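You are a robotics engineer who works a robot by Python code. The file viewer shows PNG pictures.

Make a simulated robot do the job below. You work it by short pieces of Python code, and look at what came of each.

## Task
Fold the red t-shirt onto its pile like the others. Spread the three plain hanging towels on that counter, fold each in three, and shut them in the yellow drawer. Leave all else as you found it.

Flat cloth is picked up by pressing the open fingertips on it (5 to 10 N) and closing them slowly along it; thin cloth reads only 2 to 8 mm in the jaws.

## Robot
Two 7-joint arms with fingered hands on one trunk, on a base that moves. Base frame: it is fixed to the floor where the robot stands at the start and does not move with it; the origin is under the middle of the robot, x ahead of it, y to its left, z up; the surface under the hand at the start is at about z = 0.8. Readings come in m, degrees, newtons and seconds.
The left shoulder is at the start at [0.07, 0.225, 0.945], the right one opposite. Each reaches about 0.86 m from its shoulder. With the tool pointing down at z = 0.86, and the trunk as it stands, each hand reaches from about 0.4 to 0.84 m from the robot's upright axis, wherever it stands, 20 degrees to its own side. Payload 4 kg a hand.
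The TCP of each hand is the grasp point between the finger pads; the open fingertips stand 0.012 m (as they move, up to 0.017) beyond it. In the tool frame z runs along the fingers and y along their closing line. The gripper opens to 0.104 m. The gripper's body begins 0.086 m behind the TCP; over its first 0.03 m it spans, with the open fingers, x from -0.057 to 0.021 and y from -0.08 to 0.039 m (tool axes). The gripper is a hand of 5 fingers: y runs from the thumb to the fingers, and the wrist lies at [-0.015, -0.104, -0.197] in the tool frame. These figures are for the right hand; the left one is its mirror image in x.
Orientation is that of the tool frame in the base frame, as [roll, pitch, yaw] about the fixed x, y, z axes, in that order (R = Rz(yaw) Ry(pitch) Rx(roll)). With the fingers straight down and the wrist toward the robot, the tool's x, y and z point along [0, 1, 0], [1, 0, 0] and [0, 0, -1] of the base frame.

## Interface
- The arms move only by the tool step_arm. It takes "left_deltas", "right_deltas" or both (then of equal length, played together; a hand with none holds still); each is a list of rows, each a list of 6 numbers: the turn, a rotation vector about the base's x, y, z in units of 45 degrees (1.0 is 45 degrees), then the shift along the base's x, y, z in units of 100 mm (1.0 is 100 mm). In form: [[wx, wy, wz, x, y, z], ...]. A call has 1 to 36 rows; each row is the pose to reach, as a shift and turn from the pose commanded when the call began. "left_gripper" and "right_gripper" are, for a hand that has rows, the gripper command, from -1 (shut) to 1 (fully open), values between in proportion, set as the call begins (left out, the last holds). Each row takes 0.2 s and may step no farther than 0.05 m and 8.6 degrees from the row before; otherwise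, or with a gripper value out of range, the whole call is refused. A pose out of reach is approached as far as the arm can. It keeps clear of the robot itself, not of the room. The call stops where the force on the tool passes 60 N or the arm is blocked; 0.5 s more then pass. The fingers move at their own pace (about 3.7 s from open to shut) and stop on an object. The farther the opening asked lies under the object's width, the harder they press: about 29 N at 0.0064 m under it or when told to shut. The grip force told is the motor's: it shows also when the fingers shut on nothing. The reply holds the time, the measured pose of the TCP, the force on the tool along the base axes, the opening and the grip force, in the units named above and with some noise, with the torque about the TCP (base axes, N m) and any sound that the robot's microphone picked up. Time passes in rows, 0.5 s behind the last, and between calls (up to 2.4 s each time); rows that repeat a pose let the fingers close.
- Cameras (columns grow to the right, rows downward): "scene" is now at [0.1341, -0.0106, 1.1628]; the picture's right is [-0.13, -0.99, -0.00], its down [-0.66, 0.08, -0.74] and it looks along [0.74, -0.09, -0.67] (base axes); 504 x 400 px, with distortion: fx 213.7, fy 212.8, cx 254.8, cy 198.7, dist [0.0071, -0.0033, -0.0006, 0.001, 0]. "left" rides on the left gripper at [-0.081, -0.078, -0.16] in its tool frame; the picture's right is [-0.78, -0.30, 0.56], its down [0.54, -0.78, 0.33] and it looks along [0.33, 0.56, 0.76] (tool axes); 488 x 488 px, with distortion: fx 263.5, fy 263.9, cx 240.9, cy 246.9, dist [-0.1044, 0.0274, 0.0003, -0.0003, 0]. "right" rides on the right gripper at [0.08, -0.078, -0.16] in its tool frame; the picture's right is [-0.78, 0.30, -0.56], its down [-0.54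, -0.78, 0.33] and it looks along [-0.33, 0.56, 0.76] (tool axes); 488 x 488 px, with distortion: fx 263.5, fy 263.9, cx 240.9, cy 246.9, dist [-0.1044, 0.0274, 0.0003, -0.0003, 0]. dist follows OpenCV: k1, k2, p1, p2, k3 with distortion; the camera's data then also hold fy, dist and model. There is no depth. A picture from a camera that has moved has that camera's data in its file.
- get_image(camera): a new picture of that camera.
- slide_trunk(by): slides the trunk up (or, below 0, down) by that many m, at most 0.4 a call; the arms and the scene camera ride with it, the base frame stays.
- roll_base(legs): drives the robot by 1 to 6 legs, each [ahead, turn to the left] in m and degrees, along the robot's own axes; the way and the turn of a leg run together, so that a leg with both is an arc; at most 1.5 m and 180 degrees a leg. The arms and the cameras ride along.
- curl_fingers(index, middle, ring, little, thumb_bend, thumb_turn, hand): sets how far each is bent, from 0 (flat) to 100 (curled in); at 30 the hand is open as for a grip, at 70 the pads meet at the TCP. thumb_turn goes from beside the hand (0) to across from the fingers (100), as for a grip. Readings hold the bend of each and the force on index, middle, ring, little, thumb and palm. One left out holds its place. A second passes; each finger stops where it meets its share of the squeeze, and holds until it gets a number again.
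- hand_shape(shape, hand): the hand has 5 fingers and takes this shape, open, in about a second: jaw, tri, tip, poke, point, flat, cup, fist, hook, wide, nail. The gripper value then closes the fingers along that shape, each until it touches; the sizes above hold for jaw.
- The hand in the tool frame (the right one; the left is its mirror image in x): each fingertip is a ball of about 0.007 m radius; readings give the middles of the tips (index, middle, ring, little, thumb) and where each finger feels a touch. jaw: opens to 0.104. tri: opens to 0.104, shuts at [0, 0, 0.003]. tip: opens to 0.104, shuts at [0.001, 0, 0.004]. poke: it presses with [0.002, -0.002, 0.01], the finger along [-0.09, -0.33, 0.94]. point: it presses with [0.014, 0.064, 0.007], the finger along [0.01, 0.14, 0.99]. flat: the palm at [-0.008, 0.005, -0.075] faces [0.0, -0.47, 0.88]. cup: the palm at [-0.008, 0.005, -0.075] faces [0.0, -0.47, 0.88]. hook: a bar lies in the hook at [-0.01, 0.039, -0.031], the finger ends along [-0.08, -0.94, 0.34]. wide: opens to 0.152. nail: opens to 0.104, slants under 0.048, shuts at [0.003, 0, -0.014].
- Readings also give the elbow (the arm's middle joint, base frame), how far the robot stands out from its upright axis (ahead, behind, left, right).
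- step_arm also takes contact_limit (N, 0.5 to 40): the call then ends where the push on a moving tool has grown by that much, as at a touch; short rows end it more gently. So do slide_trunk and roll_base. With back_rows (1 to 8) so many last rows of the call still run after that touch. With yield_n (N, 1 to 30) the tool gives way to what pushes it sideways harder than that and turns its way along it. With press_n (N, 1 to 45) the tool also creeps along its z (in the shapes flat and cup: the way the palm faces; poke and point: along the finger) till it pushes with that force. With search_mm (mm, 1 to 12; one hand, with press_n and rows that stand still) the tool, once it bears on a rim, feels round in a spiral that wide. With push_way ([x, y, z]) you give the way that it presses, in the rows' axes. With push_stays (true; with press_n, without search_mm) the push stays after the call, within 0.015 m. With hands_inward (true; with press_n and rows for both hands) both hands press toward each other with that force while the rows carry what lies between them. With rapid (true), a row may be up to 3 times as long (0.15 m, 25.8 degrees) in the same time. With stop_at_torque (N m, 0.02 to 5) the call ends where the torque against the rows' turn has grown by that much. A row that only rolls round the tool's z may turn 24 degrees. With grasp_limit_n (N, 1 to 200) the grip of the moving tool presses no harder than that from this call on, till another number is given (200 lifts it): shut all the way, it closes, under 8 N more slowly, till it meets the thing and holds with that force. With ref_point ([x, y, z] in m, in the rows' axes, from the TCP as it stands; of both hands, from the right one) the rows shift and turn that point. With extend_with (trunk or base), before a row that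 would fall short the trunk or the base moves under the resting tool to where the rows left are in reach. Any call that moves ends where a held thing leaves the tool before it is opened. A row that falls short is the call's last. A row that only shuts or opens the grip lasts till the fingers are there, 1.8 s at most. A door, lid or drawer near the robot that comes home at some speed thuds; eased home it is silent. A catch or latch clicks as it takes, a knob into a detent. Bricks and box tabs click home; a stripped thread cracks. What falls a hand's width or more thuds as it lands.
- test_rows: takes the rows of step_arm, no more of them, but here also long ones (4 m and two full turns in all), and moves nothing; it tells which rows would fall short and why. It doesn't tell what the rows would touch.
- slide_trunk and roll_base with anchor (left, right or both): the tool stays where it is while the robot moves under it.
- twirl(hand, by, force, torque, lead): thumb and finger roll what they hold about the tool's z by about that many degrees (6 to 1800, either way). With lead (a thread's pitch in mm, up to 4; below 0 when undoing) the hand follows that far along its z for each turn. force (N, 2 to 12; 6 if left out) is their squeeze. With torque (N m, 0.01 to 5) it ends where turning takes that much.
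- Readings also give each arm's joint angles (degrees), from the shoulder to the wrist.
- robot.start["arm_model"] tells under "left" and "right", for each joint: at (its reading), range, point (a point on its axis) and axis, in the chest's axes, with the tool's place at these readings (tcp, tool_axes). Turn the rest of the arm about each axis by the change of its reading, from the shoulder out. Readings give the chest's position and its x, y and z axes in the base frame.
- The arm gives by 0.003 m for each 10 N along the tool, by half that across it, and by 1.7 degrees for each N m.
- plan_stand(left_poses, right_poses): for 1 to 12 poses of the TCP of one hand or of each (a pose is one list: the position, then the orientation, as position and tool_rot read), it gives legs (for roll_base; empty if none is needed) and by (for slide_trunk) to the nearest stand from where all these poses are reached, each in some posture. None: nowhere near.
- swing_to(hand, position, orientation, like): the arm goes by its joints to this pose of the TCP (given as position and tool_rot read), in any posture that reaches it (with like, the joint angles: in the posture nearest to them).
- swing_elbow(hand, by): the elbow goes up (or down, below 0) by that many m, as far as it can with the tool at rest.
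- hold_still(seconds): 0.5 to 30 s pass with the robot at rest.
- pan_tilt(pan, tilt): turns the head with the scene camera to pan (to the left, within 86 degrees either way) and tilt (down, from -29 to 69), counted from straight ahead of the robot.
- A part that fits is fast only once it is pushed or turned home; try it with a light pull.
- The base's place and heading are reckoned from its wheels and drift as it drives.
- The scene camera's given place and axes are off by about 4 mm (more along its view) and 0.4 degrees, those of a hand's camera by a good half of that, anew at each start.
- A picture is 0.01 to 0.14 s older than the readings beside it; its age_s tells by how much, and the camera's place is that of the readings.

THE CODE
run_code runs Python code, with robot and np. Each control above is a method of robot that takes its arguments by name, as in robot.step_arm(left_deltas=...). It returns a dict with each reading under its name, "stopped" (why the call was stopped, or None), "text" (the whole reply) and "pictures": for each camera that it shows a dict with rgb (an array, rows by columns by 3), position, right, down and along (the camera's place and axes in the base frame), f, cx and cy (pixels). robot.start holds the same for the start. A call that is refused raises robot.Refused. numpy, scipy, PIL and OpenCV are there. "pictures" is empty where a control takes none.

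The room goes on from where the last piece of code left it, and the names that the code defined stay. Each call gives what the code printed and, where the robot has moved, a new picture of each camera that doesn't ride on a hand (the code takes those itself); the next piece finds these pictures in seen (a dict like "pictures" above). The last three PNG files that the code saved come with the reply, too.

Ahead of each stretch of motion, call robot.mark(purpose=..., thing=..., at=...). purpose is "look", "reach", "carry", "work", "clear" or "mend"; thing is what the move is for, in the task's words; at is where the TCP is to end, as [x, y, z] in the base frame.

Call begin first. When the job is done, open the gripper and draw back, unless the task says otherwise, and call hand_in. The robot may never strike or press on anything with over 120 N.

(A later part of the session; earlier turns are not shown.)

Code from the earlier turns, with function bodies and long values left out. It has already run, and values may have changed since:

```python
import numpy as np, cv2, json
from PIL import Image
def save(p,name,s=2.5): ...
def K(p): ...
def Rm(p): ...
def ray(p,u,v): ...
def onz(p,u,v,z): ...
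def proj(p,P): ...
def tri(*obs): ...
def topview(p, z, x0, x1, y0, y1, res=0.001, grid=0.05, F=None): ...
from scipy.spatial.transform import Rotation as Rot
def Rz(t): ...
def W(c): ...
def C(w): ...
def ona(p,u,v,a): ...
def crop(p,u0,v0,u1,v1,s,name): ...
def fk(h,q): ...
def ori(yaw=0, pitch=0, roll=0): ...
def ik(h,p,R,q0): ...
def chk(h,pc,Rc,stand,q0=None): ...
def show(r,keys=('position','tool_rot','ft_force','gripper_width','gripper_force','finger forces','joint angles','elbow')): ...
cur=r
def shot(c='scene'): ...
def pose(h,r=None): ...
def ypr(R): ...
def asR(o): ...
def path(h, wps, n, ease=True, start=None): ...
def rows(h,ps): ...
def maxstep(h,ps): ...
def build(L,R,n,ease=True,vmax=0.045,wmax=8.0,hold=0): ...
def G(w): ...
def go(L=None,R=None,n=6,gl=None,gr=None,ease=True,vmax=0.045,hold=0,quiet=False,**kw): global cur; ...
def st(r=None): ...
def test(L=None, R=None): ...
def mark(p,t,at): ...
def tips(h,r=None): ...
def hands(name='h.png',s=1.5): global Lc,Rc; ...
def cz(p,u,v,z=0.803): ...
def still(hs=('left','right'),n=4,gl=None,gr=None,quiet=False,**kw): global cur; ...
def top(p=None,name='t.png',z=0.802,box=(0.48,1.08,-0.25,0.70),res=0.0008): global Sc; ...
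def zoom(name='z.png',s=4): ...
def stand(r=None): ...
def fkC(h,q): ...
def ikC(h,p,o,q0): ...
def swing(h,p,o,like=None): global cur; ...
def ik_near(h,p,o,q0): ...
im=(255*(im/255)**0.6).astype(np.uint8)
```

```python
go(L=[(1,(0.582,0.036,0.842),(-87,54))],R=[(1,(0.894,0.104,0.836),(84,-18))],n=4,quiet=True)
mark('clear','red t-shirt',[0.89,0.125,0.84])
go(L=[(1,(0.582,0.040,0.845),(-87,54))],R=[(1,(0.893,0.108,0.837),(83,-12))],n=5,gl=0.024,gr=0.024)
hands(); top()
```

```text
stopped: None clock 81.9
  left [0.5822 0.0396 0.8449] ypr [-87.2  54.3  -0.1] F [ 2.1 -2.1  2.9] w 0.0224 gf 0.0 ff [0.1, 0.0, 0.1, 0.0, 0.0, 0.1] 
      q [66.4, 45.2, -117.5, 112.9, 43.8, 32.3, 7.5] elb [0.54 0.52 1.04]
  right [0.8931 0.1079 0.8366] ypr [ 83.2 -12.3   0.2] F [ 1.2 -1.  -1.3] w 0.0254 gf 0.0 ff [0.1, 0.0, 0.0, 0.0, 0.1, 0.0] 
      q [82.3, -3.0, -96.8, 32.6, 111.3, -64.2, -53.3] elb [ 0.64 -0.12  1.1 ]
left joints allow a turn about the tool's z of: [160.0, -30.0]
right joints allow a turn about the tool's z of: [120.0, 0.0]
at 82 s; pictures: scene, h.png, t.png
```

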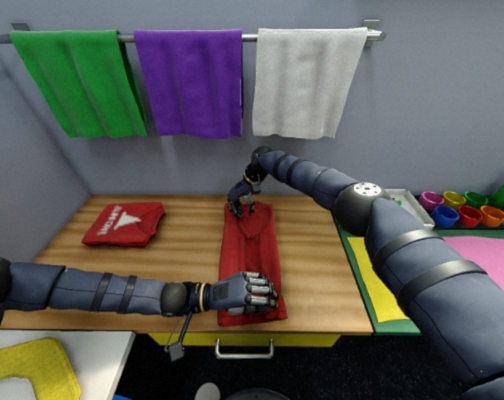

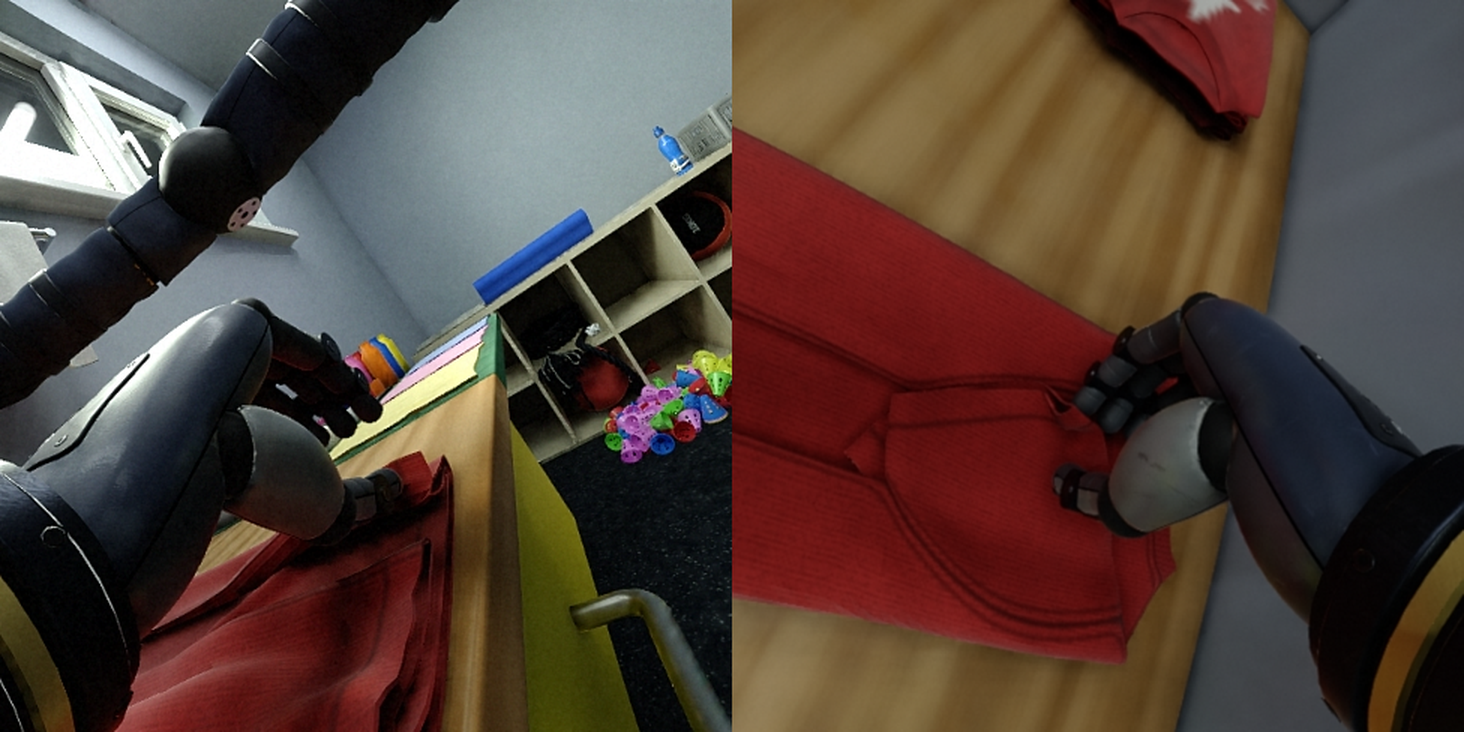

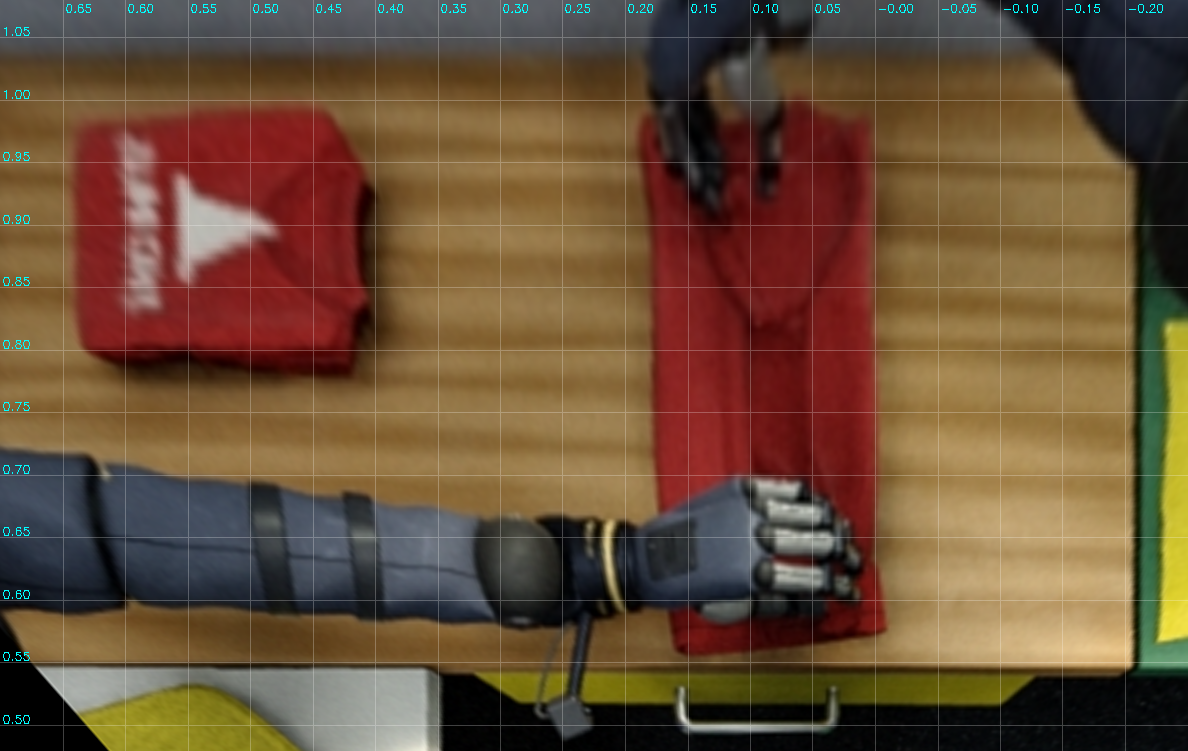

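```python
go(L=[(0.3,(0.585,0.085,0.856),(-85,48)),(1,(0.70,0.21,0.93),(-50,10))],R=[(0.3,(0.89,0.10,0.862),(80,-8)),(1,(0.82,-0.04,0.91),(50,0))],n=12)
hands(); top()
```

```text
stopped: None clock 84.8
  left [0.7003 0.2096 0.9301] ypr [-50.    9.7   0.3] F [ 1.2 -1.5  2.5] w 0.0224 gf 0.0 ff [0.1, 0.1, 0.0, 0.0, 0.0, 0.0] 
      q [88.4, 66.2, -97.4, 129.1, 68.2, -38.7, 21.3] elb [0.47 0.59 1.14]
  right [ 0.8196 -0.0402  0.9099] ypr [49.8  0.4 -0.2] F [ 0.2  1.2 -0.4] w 0.0254 gf 0.0 ff [0.0, 0.0, 0.0, 0.0, 0.0, 0.0] 
      q [94.1, 43.6, -103.3, 98.8, 86.4, -42.0, 7.7] elb [ 0.57 -0.37  1.16]
left joints allow a turn about the tool's z of: [200.0, -130.0]
right joints allow a turn about the tool's z of: [170.0, -160.0]
at 85 s; pictures: scene, h.png, t.png
```

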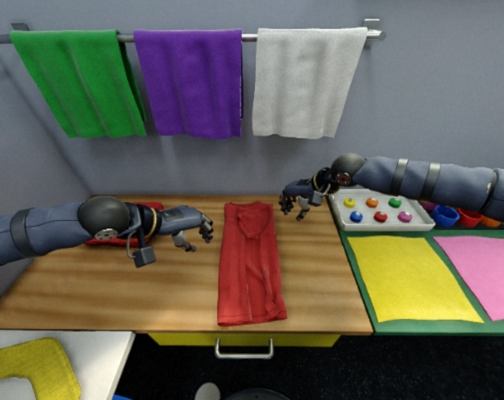

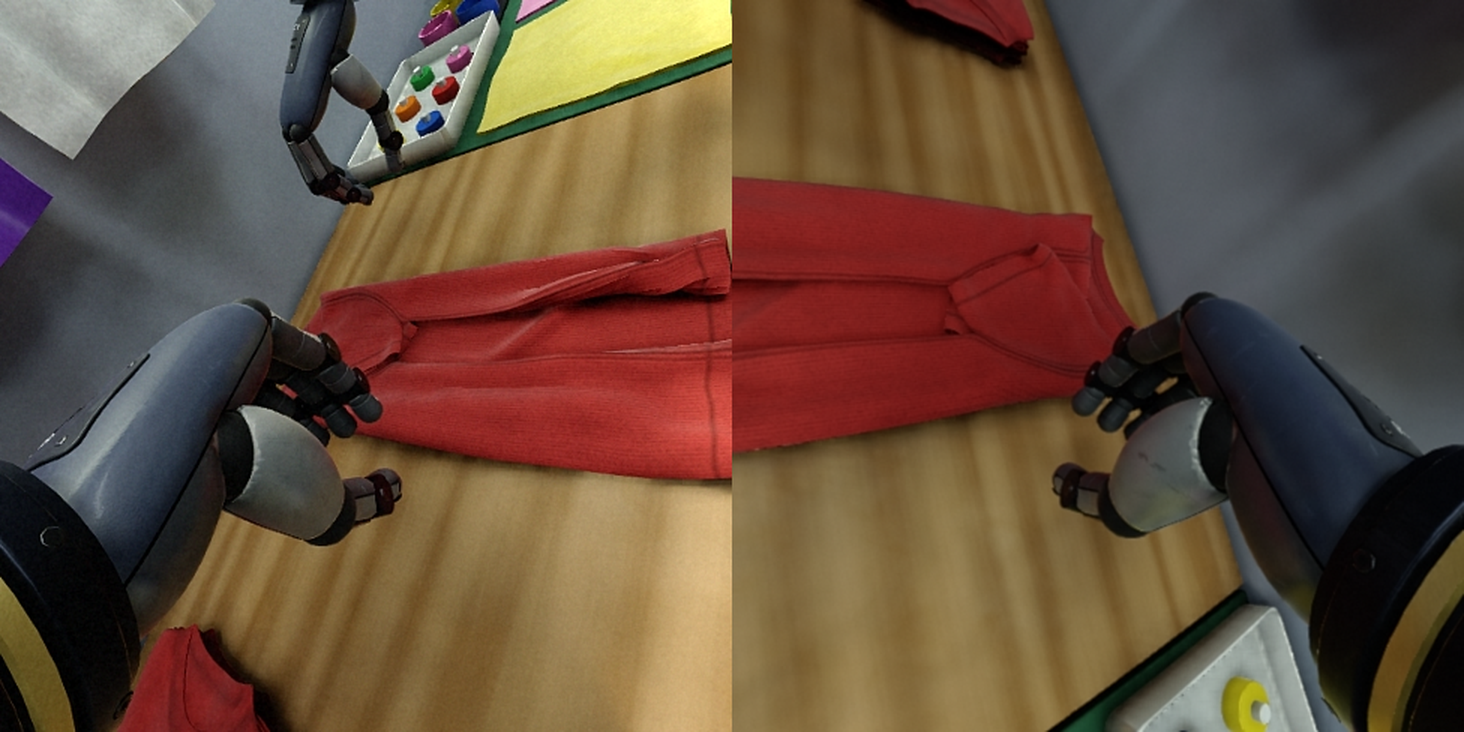

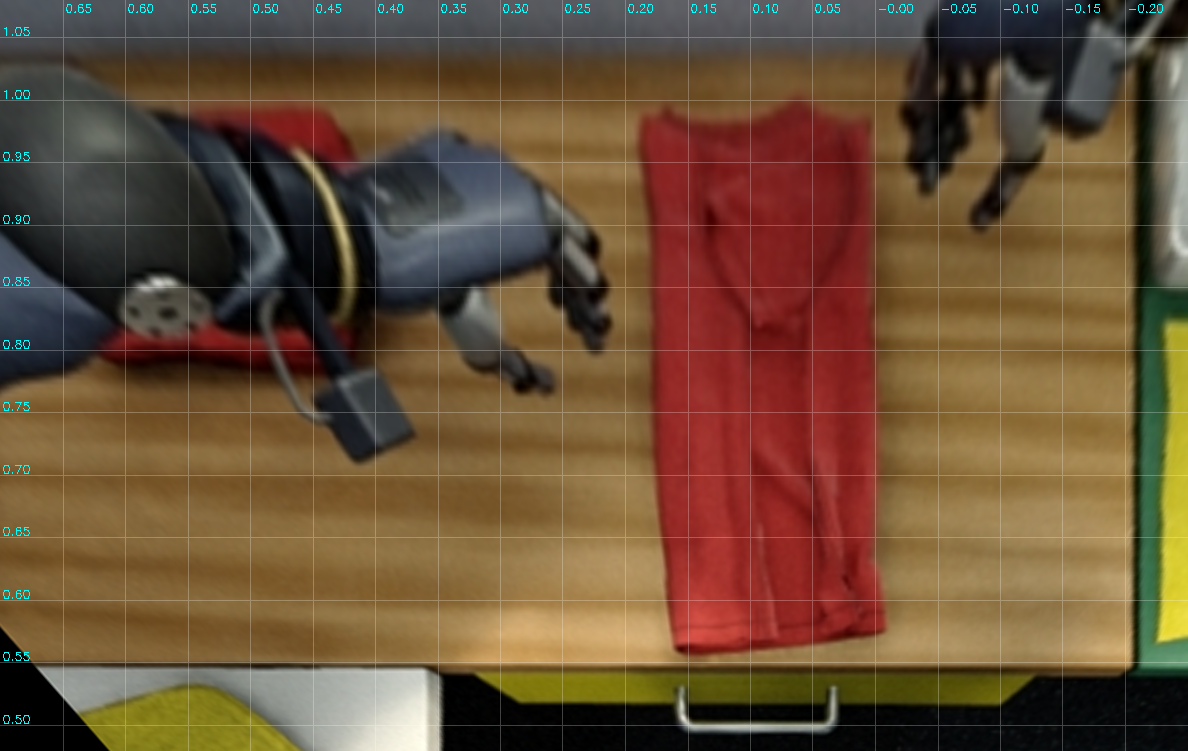

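```python
print(stand(),cur['trunk travel left (down, up)'])
test(L=[((0.955,0.172,0.85),(-40,0)),((0.966,0.171,0.814),(-40,0)),((0.89,0.168,0.93),(-35,15)),((0.78,0.165,0.97),(-30,30)),((0.66,0.16,0.92),(-35,35)),((0.585,0.152,0.845),(-45,40))],
     R=[((0.955,0.02,0.85),(40,0)),((0.964,0.02,0.814),(40,0)),((0.89,0.017,0.93),(35,15)),((0.78,0.014,0.97),(30,30)),((0.66,0.01,0.92),(35,35)),((0.585,0.002,0.845),(45,40))])
s0=stand()
for o in [(-45,40),(-60,30),(-30,30),(-70,40),(-80,20,40),(-60,20,30)]:
    print(o,chk('left',(0.585,0.152,0.845),ori(*o),s0,cur['left_joint angles']))
for hd in (35,45):
  s=(0.248,0.07,hd,1.10); print('heading',hd)
  for h,pc,o in [('left',(0.765,0.155,0.815),(-25,0)),('right',(0.765,0.02,0.815),(15,0)),('left',(0.795,0.595,0.86),(50,40)),('right',(0.935,0.595,0.86),(85,45)),('right',(0.935,0.595,0.86),(70,45)),('right',(0.935,0.47,0.98),(80,60))]:
    print('  ',o,chk(h,pc,ori(*o),s,cur[h+'_joint angles']))
```

```text
(np.float64(0.24728769972759773), np.float64(0.06932274924895475), np.float64(0.17595816041657159), np.float64(1.1507)) [-0.646, 0.294]
left hand would fall short: row 5, 6 (row 5: joint 4 at its end (1 is at the shoulder); short by 0.012 m and 0.0 degrees; another posture of the arm reaches the last pose; with extend_with the robot looks for a place from which the rows are in reach)
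right hand would fall short: row 5, 6 (row 5: joint 4 at its end (1 is at the shoulder); short by 0.01 m and 0.0 degrees; another posture of the arm reaches the last pose; with extend_with the robot looks for a place from which the rows are in reach)
left fingertips at the last pose, as now bent (base frame): [[0.598, -0.108, 0.854], [0.614, -0.102, 0.854], [0.628, -0.093, 0.857], [0.64, -0.083, 0.868], [0.592, -0.078, 0.83]]
right fingertips at the last pose, as now bent (base frame): [[0.553, -0.216, 0.855], [0.56, -0.232, 0.855], [0.563, -0.248, 0.858], [0.563, -0.265, 0.869], [0.526, -0.233, 0.83]]
(-45, 40) l [0.58 0.15 0.84] err 0.0 marg 4 q [ -2.  64. -53. 140. -46. -22.  81.] elbow [0.32 0.58 0.99]
(-60, 30) l [0.58 0.15 0.84] err 0.0 marg 6 q [ 13.  67. -54. 138.  31. -17.  15.] elbow [0.36 0.59 1.01]
(-30, 30) l [0.58 0.15 0.84] err 13.5 marg 0 q [  40.   59. -101.  144.  -39.  -60.   87.] elbow [0.43 0.57 1.  ]
(-70, 40) l [0.58 0.15 0.84] err 0.0 marg 15 q [ 37.  71. -83. 129.  15.  10.  32.] elbow [0.39 0.6  1.05]
(-80, 20, 40) l [0.58 0.15 0.84] err 0.0 marg 1 q [ 12.  65. -59. 143.  10. -25. -12.] elbow [0.36 0.59 1.  ]
(-60, 20, 30) l [0.58 0.15 0.84] err 18.2 marg 0 q [  52.   60. -106.  144.  -25.  -47.   46.] elbow [0.45 0.57 1.04]
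heading 35
   (-25, 0) l [0.76 0.16 0.82] err 0.0 marg 18 q [ 73.  -5. -87.  80.  56. -59.  29.] elbow [0.46 0.44 1.01]
   (15, 0) r [0.76 0.02 0.82] err 0.0 marg 4 q [ 38.  86. -59. 140.  34. -72.  84.] elbow [ 0.65 -0.32  1.08]
   (50, 40) l [0.8  0.6  0.86] err 0.0 marg 41 q [ 57.  18. -67.  78. -17. -69.  81.] elbow [0.35 0.52 0.93]
   (85, 45) r [0.94 0.6  0.86] err 44.7 marg 5 q [  76.   -6. -105.    7.   23.   30.   71.] elbow [0.66 0.15 1.02]
   (70, 45) r [0.94 0.6  0.86] err 20.4 marg 5 q [ 73.  -8. -73.   7.  -3.  18.  68.] elbow [0.65 0.16 1.01]
   (80, 60) r [0.94 0.47 0.98] err 0.0 marg 50 q [ 76.  27. -82.  55.  26.  22.  53.] elbow [ 0.75 -0.02  1.03]
heading 45
   (-25, 0) l [0.76 0.16 0.82] err 0.0 marg 5 q [ 74. -18. -89.  69.  61. -55.  20.] elbow [0.43 0.4  1.02]
   (15, 0) r [0.76 0.02 0.82] err 5.3 marg 0 q [ 41. 105. -71. 144.  31. -60.  95.] elbow [ 0.66 -0.3   1.16]
   (50, 40) l [0.8  0.6  0.86] err 0.0 marg 28 q [ 64.   5. -75.  65. -15. -63.  84.] elbow [0.34 0.49 0.96]
   (85, 45) r [0.94 0.6  0.86] err 13.3 marg 5 q [  76.    6. -108.    7.   26.   37.   72.] elbow [0.69 0.17 1.01]
   (70, 45) r [0.94 0.6  0.86] err 0.0 marg 31 q [ 70.  15. -76.  33.   6.   8.  64.] elbow [0.72 0.13 0.99]
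   (80, 60) r [0.94 0.47 0.98] err 0.0 marg 67 q [ 72.  45. -79.  69.  38.  18.  41.] elbow [ 0.78 -0.03  1.03]
at 85 s; pictures: scene
```

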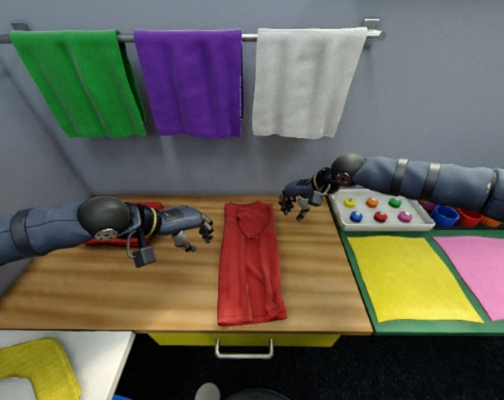

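```python
def Ry(t): return Rot.from_euler('y',t,degrees=True).as_matrix()
def lean(yaw,th,pitch=0): return Ry(-th)@ori(yaw,pitch)
def chain(h,pts,s,q0=None):
    q=np.array(cur[h+'_joint angles']) if q0 is None else q0
    for pc,o in pts:
        a,b,hd,zc=s; Q=Rz(np.radians(hd)); q,e,mg=ik(h,Q.T@(np.array(pc)-[a,b,zc]),Q.T@asR(o),q)
        P=fk(h,q)[2]@Q.T+[a,b,zc]
        print(f'  {h[0]} {np.round(pc,3)} err {e:.1f} marg {mg:.0f} q {q.round(0)} elb {P[3].round(2)} wr {P[5].round(2)}')
HL=[((0.966,0.171,0.814),lean(-40,0)),((0.925,0.17,0.875),lean(-42,5)),((0.86,0.168,0.94),lean(-45,10)),((0.78,0.165,0.98),lean(-48,15)),((0.70,0.16,0.94),lean(-52,22)),((0.625,0.155,0.88),lean(-55,32)),((0.585,0.152,0.845),lean(-55,40))]
for z in (1.15,1.22):
    print(z); chain('left',HL,(0.247,0.069,0.2,z))
```

```text
1.15
  l [0.966 0.171 0.814] err 0.0 marg 42 q [ 72.  19. -79.  50.  82. -47. -14.] elb [0.62 0.39 1.06] wr [0.9  0.25 1.01]
  l [0.925 0.17  0.875] err 0.0 marg 52 q [ 68.  29. -68.  75.  67. -54.  -2.] elb [0.59 0.44 1.05] wr [0.84 0.25 1.07]
  l [0.86  0.168 0.94 ] err 0.0 marg 46 q [ 72.  40. -70.  98.  63. -58.  10.] elb [0.57 0.49 1.07] wr [0.76 0.25 1.12]
  l [0.78  0.165 0.98 ] err 0.0 marg 25 q [ 76.  48. -72. 119.  58. -60.  22.] elb [0.54 0.53 1.1 ] wr [0.67 0.25 1.16]
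  l [0.7  0.16 0.94] err 0.0 marg 6 q [ 62.  54. -71. 138.  38. -62.  29.] elb [0.5  0.55 1.06] wr [0.58 0.25 1.1 ]
  l [0.625 0.155 0.88 ] err 22.6 marg 0 q [  63.   56. -100.  144.   -4.  -56.   48.] elb [0.49 0.56 1.06] wr [0.5  0.25 1.01]
  l [0.585 0.152 0.845] err 16.4 marg 0 q [  41.   55. -104.  144.  -40.  -63.   50.] elb [0.45 0.55 0.99] wr [0.42 0.25 0.95]
1.22
  l [0.966 0.171 0.814] err 0.0 marg 36 q [ 66.  14. -76.  38.  84. -41. -24.] elb [0.61 0.35 1.09] wr [0.9  0.25 1.01]
  l [0.925 0.17  0.875] err 0.0 marg 50 q [ 61.  27. -67.  70.  63. -48.  -5.] elb [0.58 0.43 1.08] wr [0.84 0.25 1.07]
  l [0.86  0.168 0.94 ] err 0.0 marg 48 q [ 60.  38. -65.  96.  55. -54.   7.] elb [0.56 0.48 1.09] wr [0.76 0.25 1.12]
  l [0.78  0.165 0.98 ] err 0.0 marg 26 q [ 58.  46. -64. 118.  48. -59.  17.] elb [0.52 0.52 1.1 ] wr [0.67 0.25 1.16]
  l [0.7  0.16 0.94] err 0.0 marg 10 q [ 42.  51. -64. 134.  26. -58.  23.] elb [0.47 0.54 1.06] wr [0.58 0.25 1.1 ]
  l [0.625 0.155 0.88 ] err 0.0 marg 5 q [ 14.  51. -62. 139.  -9. -51.  23.] elb [0.38 0.54 1.01] wr [0.48 0.25 1.02]
  l [0.585 0.152 0.845] err 0.0 marg 8 q [ -0.  51. -65. 136. -40. -44.  33.] elb [0.32 0.54 1.  ] wr [0.42 0.25 0.97]
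at 85 s; pictures: none, as the robot has not moved
```

```python
mark('reach','red t-shirt',[0.962,0.172,0.838])
cur=robot.slide_trunk(by=0.07,anchor='both'); print(stand())
def mir(o): 
    M=np.diag([1,-1,1.]); return M@asR(o)@np.diag([-1,1,1.])
HR=[((p[0]-0.002,p[1]-0.151,p[2]),mir(o)) for p,o in HL]
test(L=HL,R=HR)
go(L=[(0.7,(0.92,0.178,0.865),(-42,0)),(1,(0.962,0.172,0.838),(-40,0))],R=[(0.7,(0.935,0.008,0.862),(42,0)),(1,(0.962,0.019,0.838),(40,0))],n=9,gl=0.03,gr=0.03)
hands()
def tops(bl,br,z=0.806,res=0.0003,name='t2.png',S=0.2):
    n=int(S/res)-2
    a=topview(Lc,z,bl[0]-S/2,bl[0]+S/2,bl[1]-S/2,bl[1]+S/2,F=W,res=res,grid=0.02); b=topview(Rc,z,br[0]-S/2,br[0]+S/2,br[1]-S/2,br[1]+S/2,F=W,res=res,grid=0.02)
    Image.fromarray(np.hstack([a[:n,:n],b[:n,:n]])).save(name)
tops((0.94,0.10),(0.94,0.09),S=0.22,res=0.00033); print(tips('left'),tips('right'))
```

```text
(np.float64(0.24699881523887673), np.float64(0.06974292272762328), np.float64(0.17068496834527627), np.float64(1.2209))
every row is in reach
left fingertips at the last pose, as now bent (base frame): [[0.597, -0.111, 0.847], [0.611, -0.106, 0.856], [0.621, -0.101, 0.867], [0.626, -0.096, 0.885], [0.598, -0.073, 0.836]]
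right fingertips at the last pose, as now bent (base frame): [[0.55, -0.214, 0.847], [0.557, -0.227, 0.856], [0.559, -0.239, 0.867], [0.56, -0.246, 0.886], [0.523, -0.241, 0.836]]
stopped: None clock 89.0
  left [0.962  0.1712 0.8385] ypr [-39.7  -0.2  -0.5] F [0.2 0.4 1. ] w 0.0284 gf 0.1 ff [0.0, 0.1, 0.0, 0.0, 0.0, 0.0] 
      q [73.7, 17.3, -94.0, 44.8, 96.7, -37.1, -17.9] elb [0.62 0.38 1.13]
  right [0.9613 0.0189 0.8384] ypr [40.1 -0.3  0.2] F [ 1.  -0.5 -0.7] w 0.0304 gf 0.0 ff [0.0, 0.1, 0.1, 0.1, 0.1, 0.0] 
      q [75.4, 11.5, -99.0, 42.5, 97.1, -35.3, -12.7] elb [ 0.63 -0.2   1.14]
left joints allow a turn about the tool's z of: [20.0, 0.0]
right joints allow a turn about the tool's z of: [0.0, -20.0]
[[0.9748 0.1524 0.8345]
 [0.9851 0.1657 0.8345]
 [0.9963 0.1773 0.838 ]
 [1.0085 0.1883 0.8494]
 [0.9446 0.1857 0.8362]] [[0.9743 0.0372 0.8341]
 [0.9852 0.0246 0.8343]
 [0.9947 0.0126 0.839 ]
 [1.008  0.0022 0.8494]
 [0.9437 0.0045 0.8358]]
at 89 s; pictures: scene, h.png, t2.png
```

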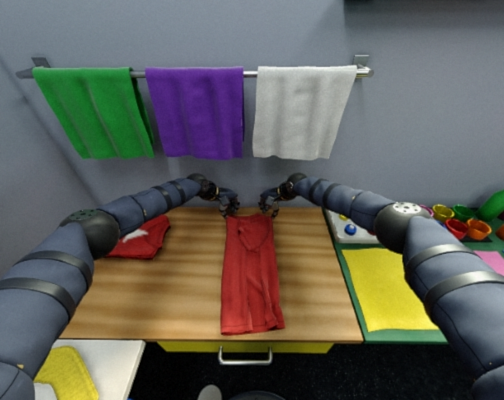

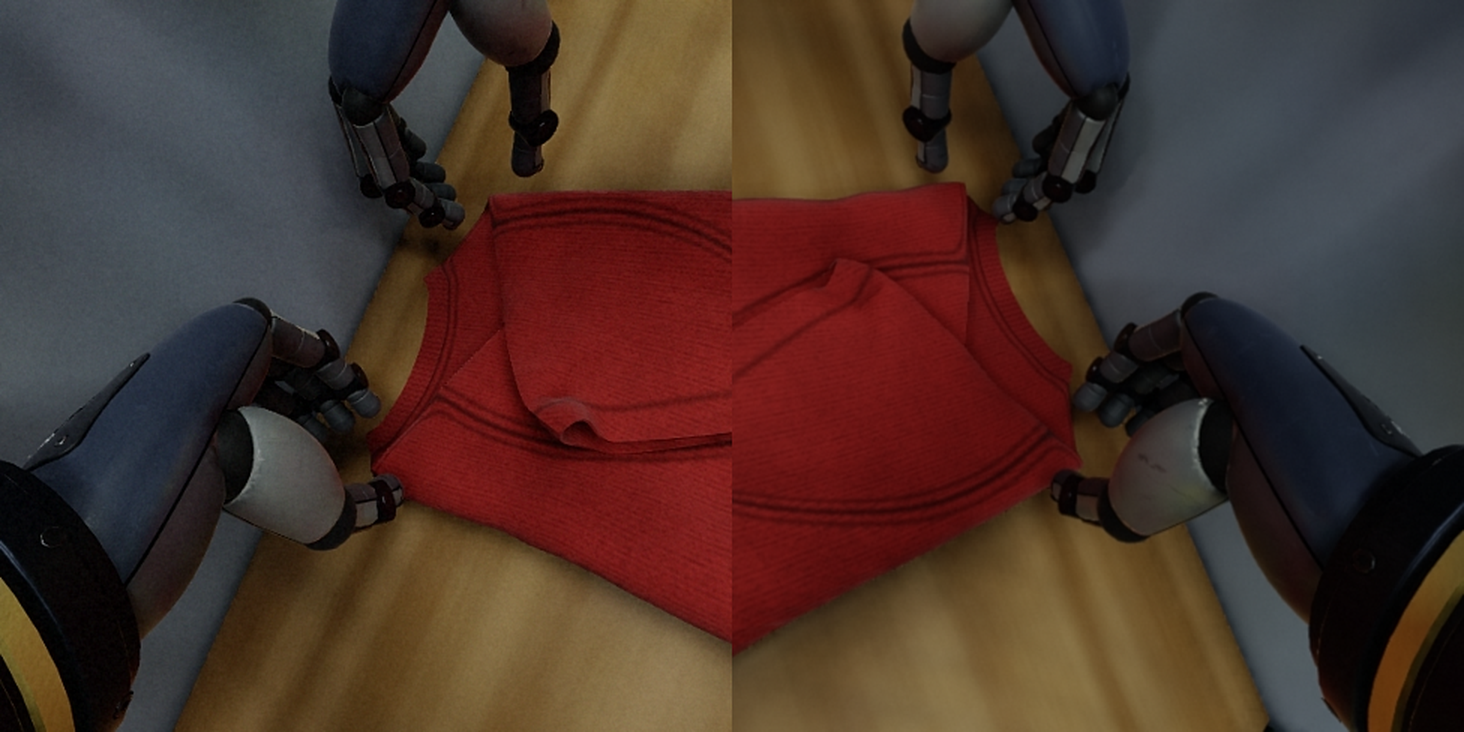

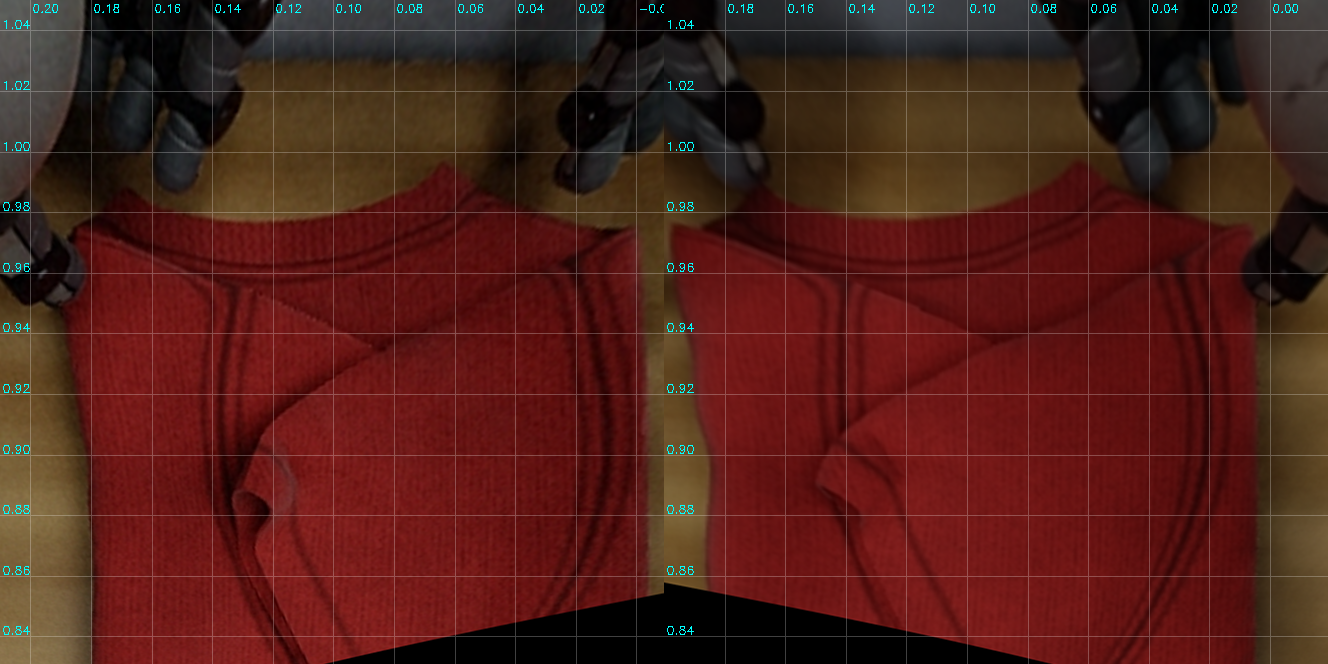

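```python
go(L=[(1,(0.957,0.170,0.8135),(-40,0))],R=[(1,(0.956,0.022,0.8135),(40,0))],n=4)
still(n=8,gl=0,gr=0,press_n=7)
hands(); zoom()
```

```text
stopped: None clock 90.4
  left [0.9567 0.1709 0.8142] ypr [-40.1  -0.2   0.2] F [1.4 0.4 2.6] w 0.0284 gf 0.1 ff [0.0, 0.1, 0.0, 0.0, 0.0, 0.1] 
      q [71.2, 16.6, -93.7, 43.7, 95.6, -35.1, -19.2] elb [0.62 0.37 1.12]
  right [0.9563 0.0216 0.8143] ypr [40.1 -0.  -0.2] F [ 0.4 -0.5  0.6] w 0.0314 gf 0.0 ff [0.0, 0.0, 0.1, 0.0, 0.0, 0.1] 
      q [72.8, 10.6, -98.8, 41.2, 95.7, -32.9, -13.1] elb [ 0.63 -0.2   1.12]
left joints allow a turn about the tool's z of: [20.0, 0.0]
right joints allow a turn about the tool's z of: [0.0, 0.0]
stopped: None clock 93.9
  left [0.9564 0.1704 0.814 ] ypr [-40.2   0.2   0.3] F [ 2.4 -0.8  6.6] w 0.0 gf 29.0 ff [0.0, 0.0, 0.0, 0.0, 0.1, 0.1] 
      q [70.9, 16.4, -93.4, 43.2, 95.7, -34.8, -19.7] elb [0.62 0.37 1.11]
  right [0.9566 0.0229 0.813 ] ypr [40.1  0.3 -0.1] F [-1.3  0.7  7.6] w 0.0 gf 29.3 ff [0.1, 0.0, 0.1, 0.0, 0.0, 0.0] 
      q [72.2, 10.0, -98.0, 39.9, 96.1, -32.9, -14.3] elb [ 0.63 -0.19  1.12]
left joints allow a turn about the tool's z of: [20.0, 0.0]
right joints allow a turn about the tool's z of: [0.0, 0.0]
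at 94 s; pictures: scene, h.png, z.png
```

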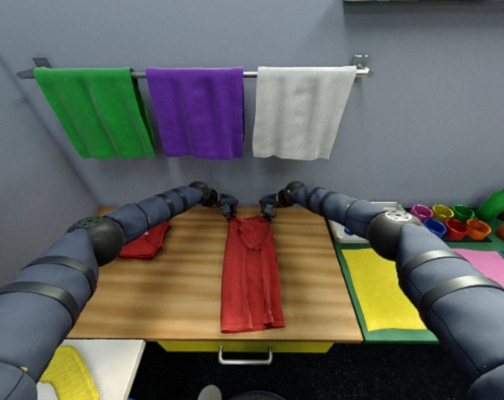

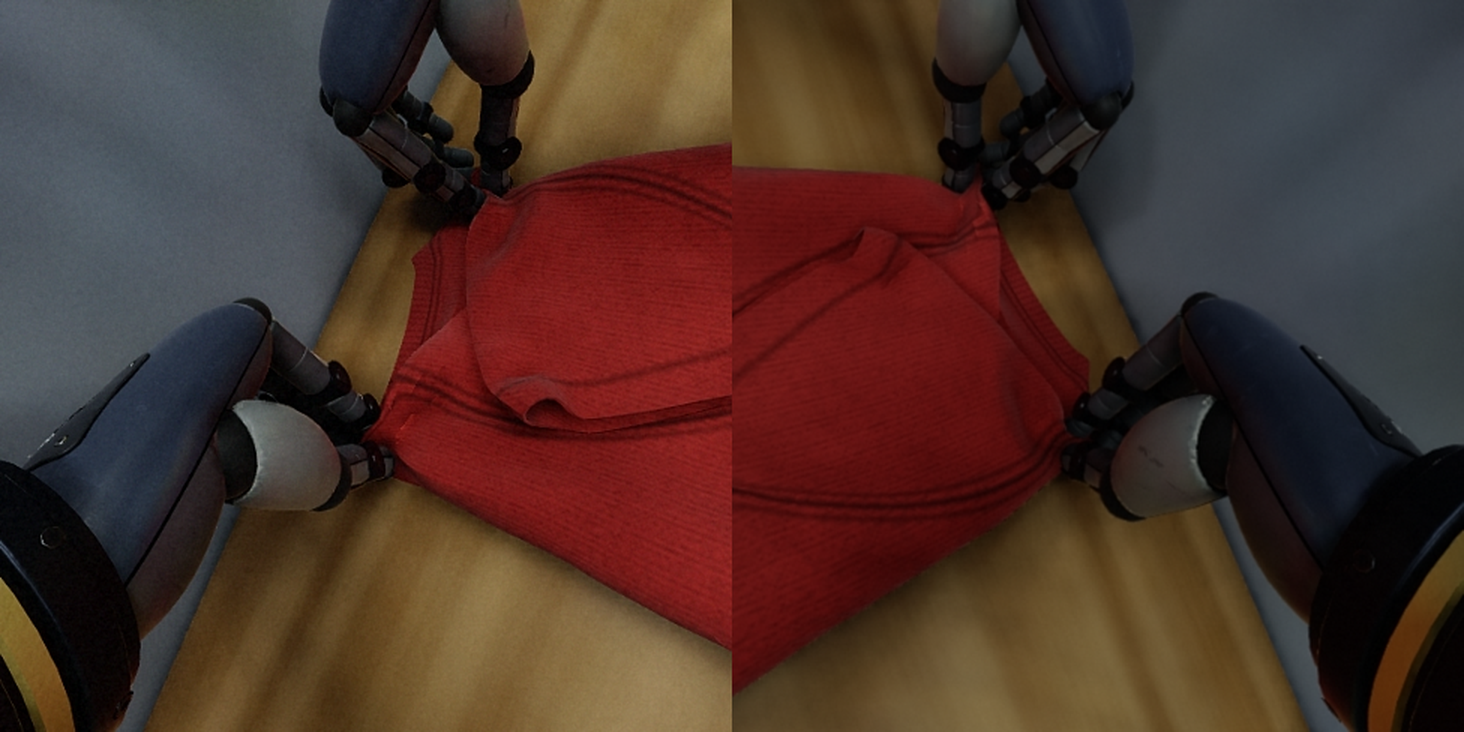

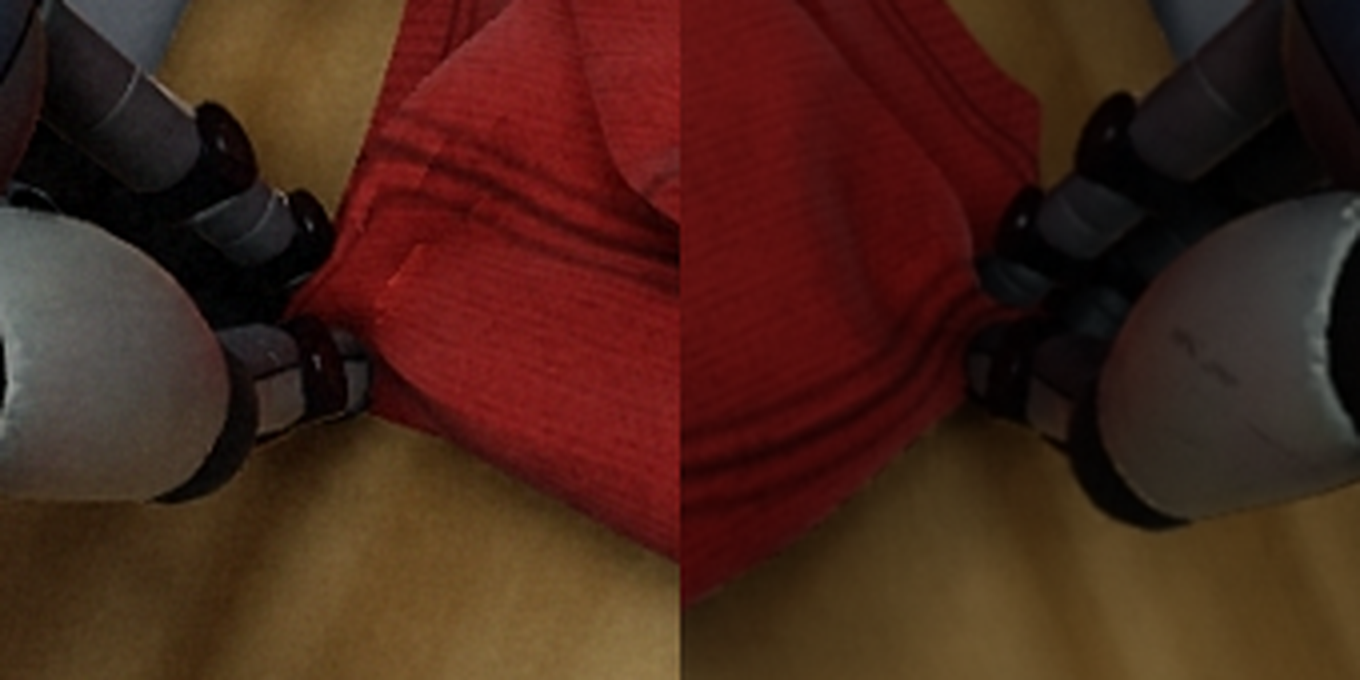

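```python
mark('work','red t-shirt',[0.60,0.15,0.85])
tt=[0.17,0.36,0.55,0.76,1.0]
Lw=[((0.93,0.171,0.875),lean(-42,5)),((0.865,0.169,0.945),lean(-45,10)),((0.785,0.165,0.98),lean(-48,15)),((0.705,0.159,0.935),lean(-52,22)),((0.622,0.152,0.868),lean(-55,33))]
Rw=[((p[0]+0.012*t,p[1]-0.148,p[2]),mir(o)) for t,(p,o) in zip(tt,Lw)]
go(L=[(t,p,o) for t,(p,o) in zip(tt,Lw)],R=[(t,p,o) for t,(p,o) in zip(tt,Rw)],n=15)
hands(); top()
```

```text
stopped: None clock 97.4
  left [0.6225 0.1524 0.8647] ypr [-49.8  20.4  26.5] F [ 1.  -2.4  2.6] w 0.0 gf 29.1 ff [0.0, 0.0, 0.0, 0.0, 0.1, 0.0] 
      q [49.9, 53.0, -104.9, 137.0, -24.5, -57.4, 54.0] elb [0.48 0.55 1.08]
  right [0.633  0.0035 0.8622] ypr [ 49.7  20.3 -26.3] F [ 1.   1.6 -0.9] w 0.0 gf 29.0 ff [0.1, 0.1, 0.0, 0.0, 0.0, 0.0] 
      q [57.2, 48.0, -111.4, 134.9, -23.1, -60.9, 58.8] elb [ 0.51 -0.39  1.09]
left joints allow a turn about the tool's z of: [180.0, -140.0]
right joints allow a turn about the tool's z of: [140.0, -80.0]
at 97 s; pictures: scene, h.png, t.png
```

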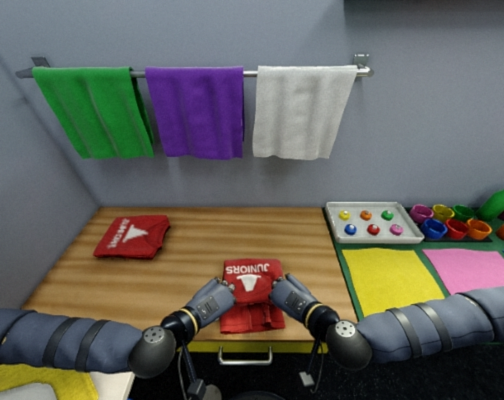

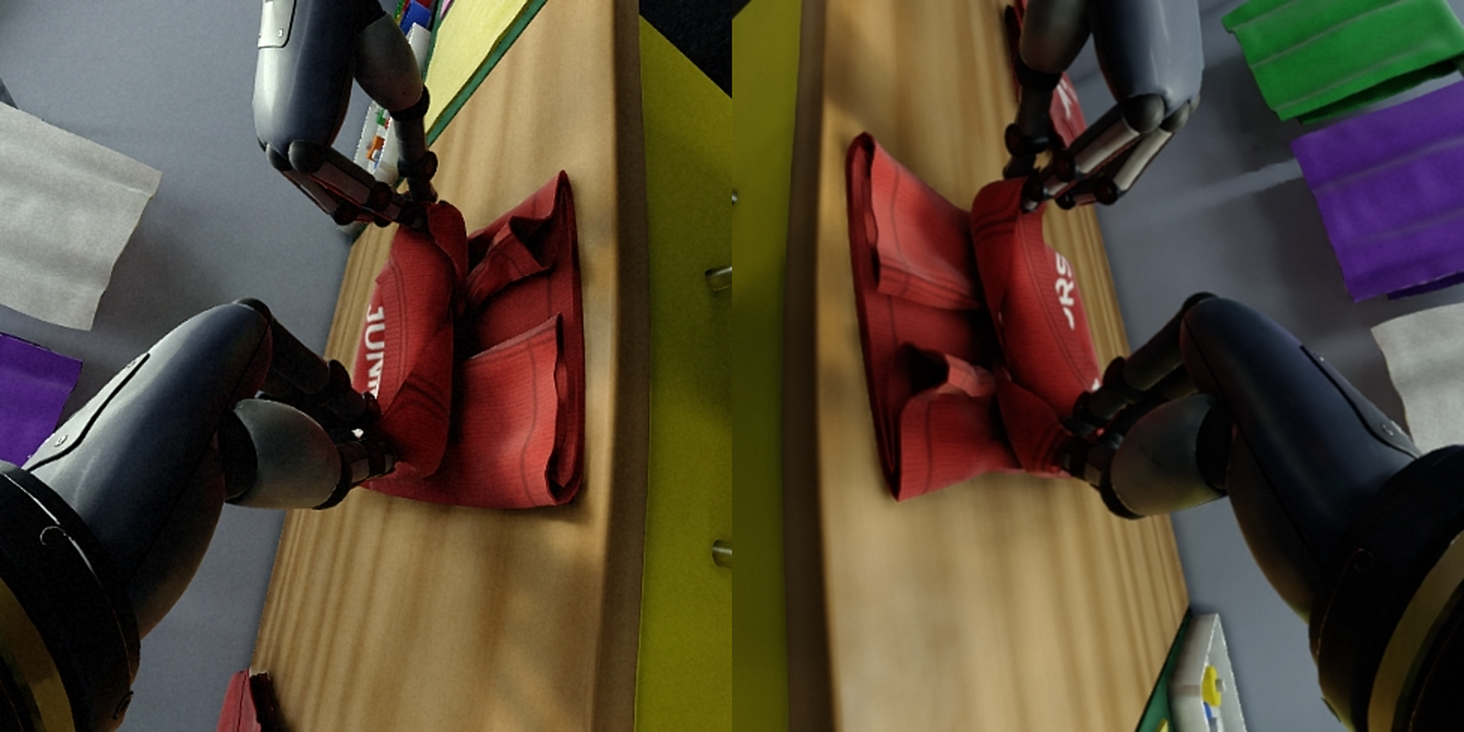

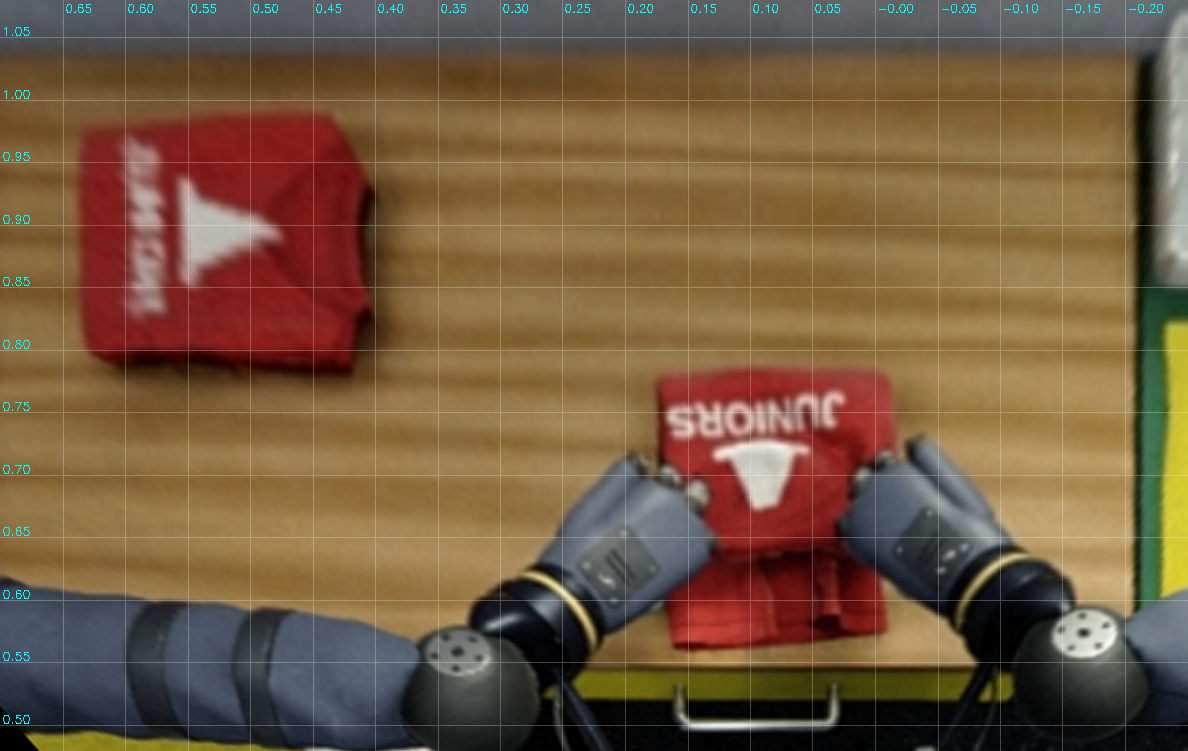

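```python
for yaw,th in [(-55,55),(-55,70),(-70,70),(-85,70)]:
    print(yaw,th)
    Lw=[((0.61,0.151,0.86),lean((yaw-55)/2,(th+33)/2)),((0.598,0.150,0.852),lean(yaw,th))]
    Rw=[((p[0]+0.011,p[1]-0.149,p[2]),mir(o)) for p,o in Lw]
    test(L=Lw,R=Rw)
crop(Lc,215,100,405,350,4.5,'c1.png')
```

```text
-55 55
every row is in reach
left fingertips at the last pose, as now bent (base frame): [[0.609, -0.109, 0.847], [0.62, -0.1, 0.86], [0.627, -0.089, 0.869], [0.628, -0.08, 0.887], [0.611, -0.093, 0.845]]
right fingertips at the last pose, as now bent (base frame): [[0.566, -0.235, 0.847], [0.566, -0.25, 0.858], [0.567, -0.259, 0.87], [0.562, -0.265, 0.889], [0.557, -0.246, 0.847]]
-55 70
every row is in reach
left fingertips at the last pose, as now bent (base frame): [[0.61, -0.109, 0.849], [0.617, -0.099, 0.863], [0.623, -0.087, 0.872], [0.619, -0.077, 0.889], [0.612, -0.094, 0.845]]
right fingertips at the last pose, as now bent (base frame): [[0.567, -0.235, 0.848], [0.565, -0.249, 0.86], [0.562, -0.257, 0.872], [0.553, -0.261, 0.89], [0.558, -0.247, 0.846]]
-70 70
every row is in reach
left fingertips at the last pose, as now bent (base frame): [[0.609, -0.108, 0.846], [0.616, -0.102, 0.863], [0.621, -0.093, 0.875], [0.616, -0.086, 0.893], [0.613, -0.093, 0.846]]
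right fingertips at the last pose, as now bent (base frame): [[0.566, -0.236, 0.846], [0.566, -0.246, 0.861], [0.566, -0.252, 0.875], [0.558, -0.253, 0.895], [0.558, -0.248, 0.848]]
-85 70
every row is in reach
left fingertips at the last pose, as now bent (base frame): [[0.609, -0.107, 0.844], [0.614, -0.105, 0.862], [0.619, -0.099, 0.877], [0.613, -0.096, 0.895], [0.614, -0.092, 0.848]]
right fingertips at the last pose, as now bent (base frame): [[0.565, -0.237, 0.845], [0.568, -0.244, 0.862], [0.569, -0.246, 0.877], [0.563, -0.243, 0.896], [0.559, -0.249, 0.851]]
at 97 s; pictures: scene, c1.png
```

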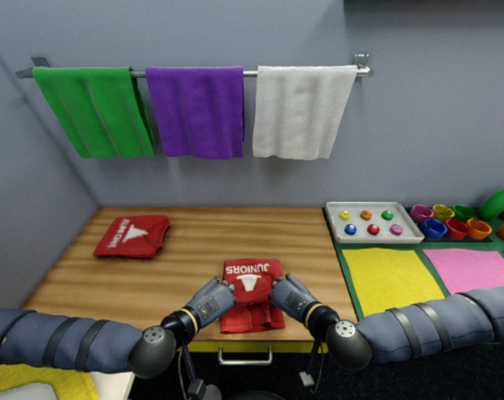

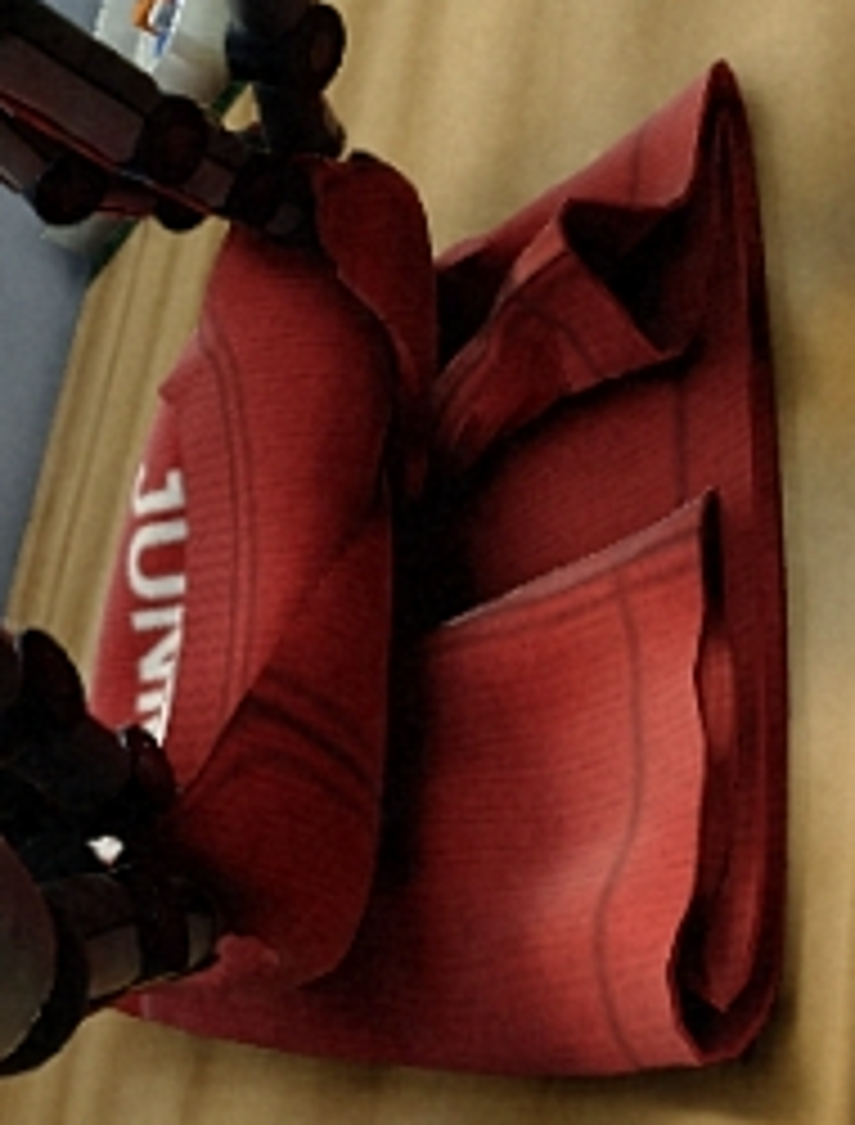

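```python
Lw=[((0.616,0.151,0.86),lean(-55,55)),((0.608,0.150,0.848),lean(-55,78))]
Rw=[((p[0]+0.011,p[1]-0.150,p[2]),mir(o)) for p,o in Lw]
test(L=Lw,R=Rw)
for h,w in (('left',Lw),('right',Rw)):
    p,Q=w[-1]; sg=1 if h=='right' else -1
    print(h,'wrist',p+Q@[-0.015*sg,-0.104,-0.197],'cam',p+Q@[0.08*sg,-0.078,-0.16],'thumb base',p+Q@[0.02*sg,-0.068,-0.09])
```

```text
every row is in reach
left fingertips at the last pose, as now bent (base frame): [[0.619, -0.113, 0.845], [0.625, -0.102, 0.86], [0.629, -0.089, 0.869], [0.623, -0.078, 0.885], [0.622, -0.098, 0.841]]
right fingertips at the last pose, as now bent (base frame): [[0.576, -0.24, 0.844], [0.572, -0.253, 0.857], [0.569, -0.261, 0.869], [0.557, -0.264, 0.886], [0.567, -0.252, 0.842]]
left wrist [0.4055 0.2438 0.8426] cam [0.4286 0.168  0.7734] thumb base [0.5085 0.1942 0.8125]
right wrist [ 0.4165 -0.0938  0.8426] cam [ 0.4396 -0.018   0.7734] thumb base [ 0.5195 -0.0442  0.8125]
at 97 s; pictures: scene
```

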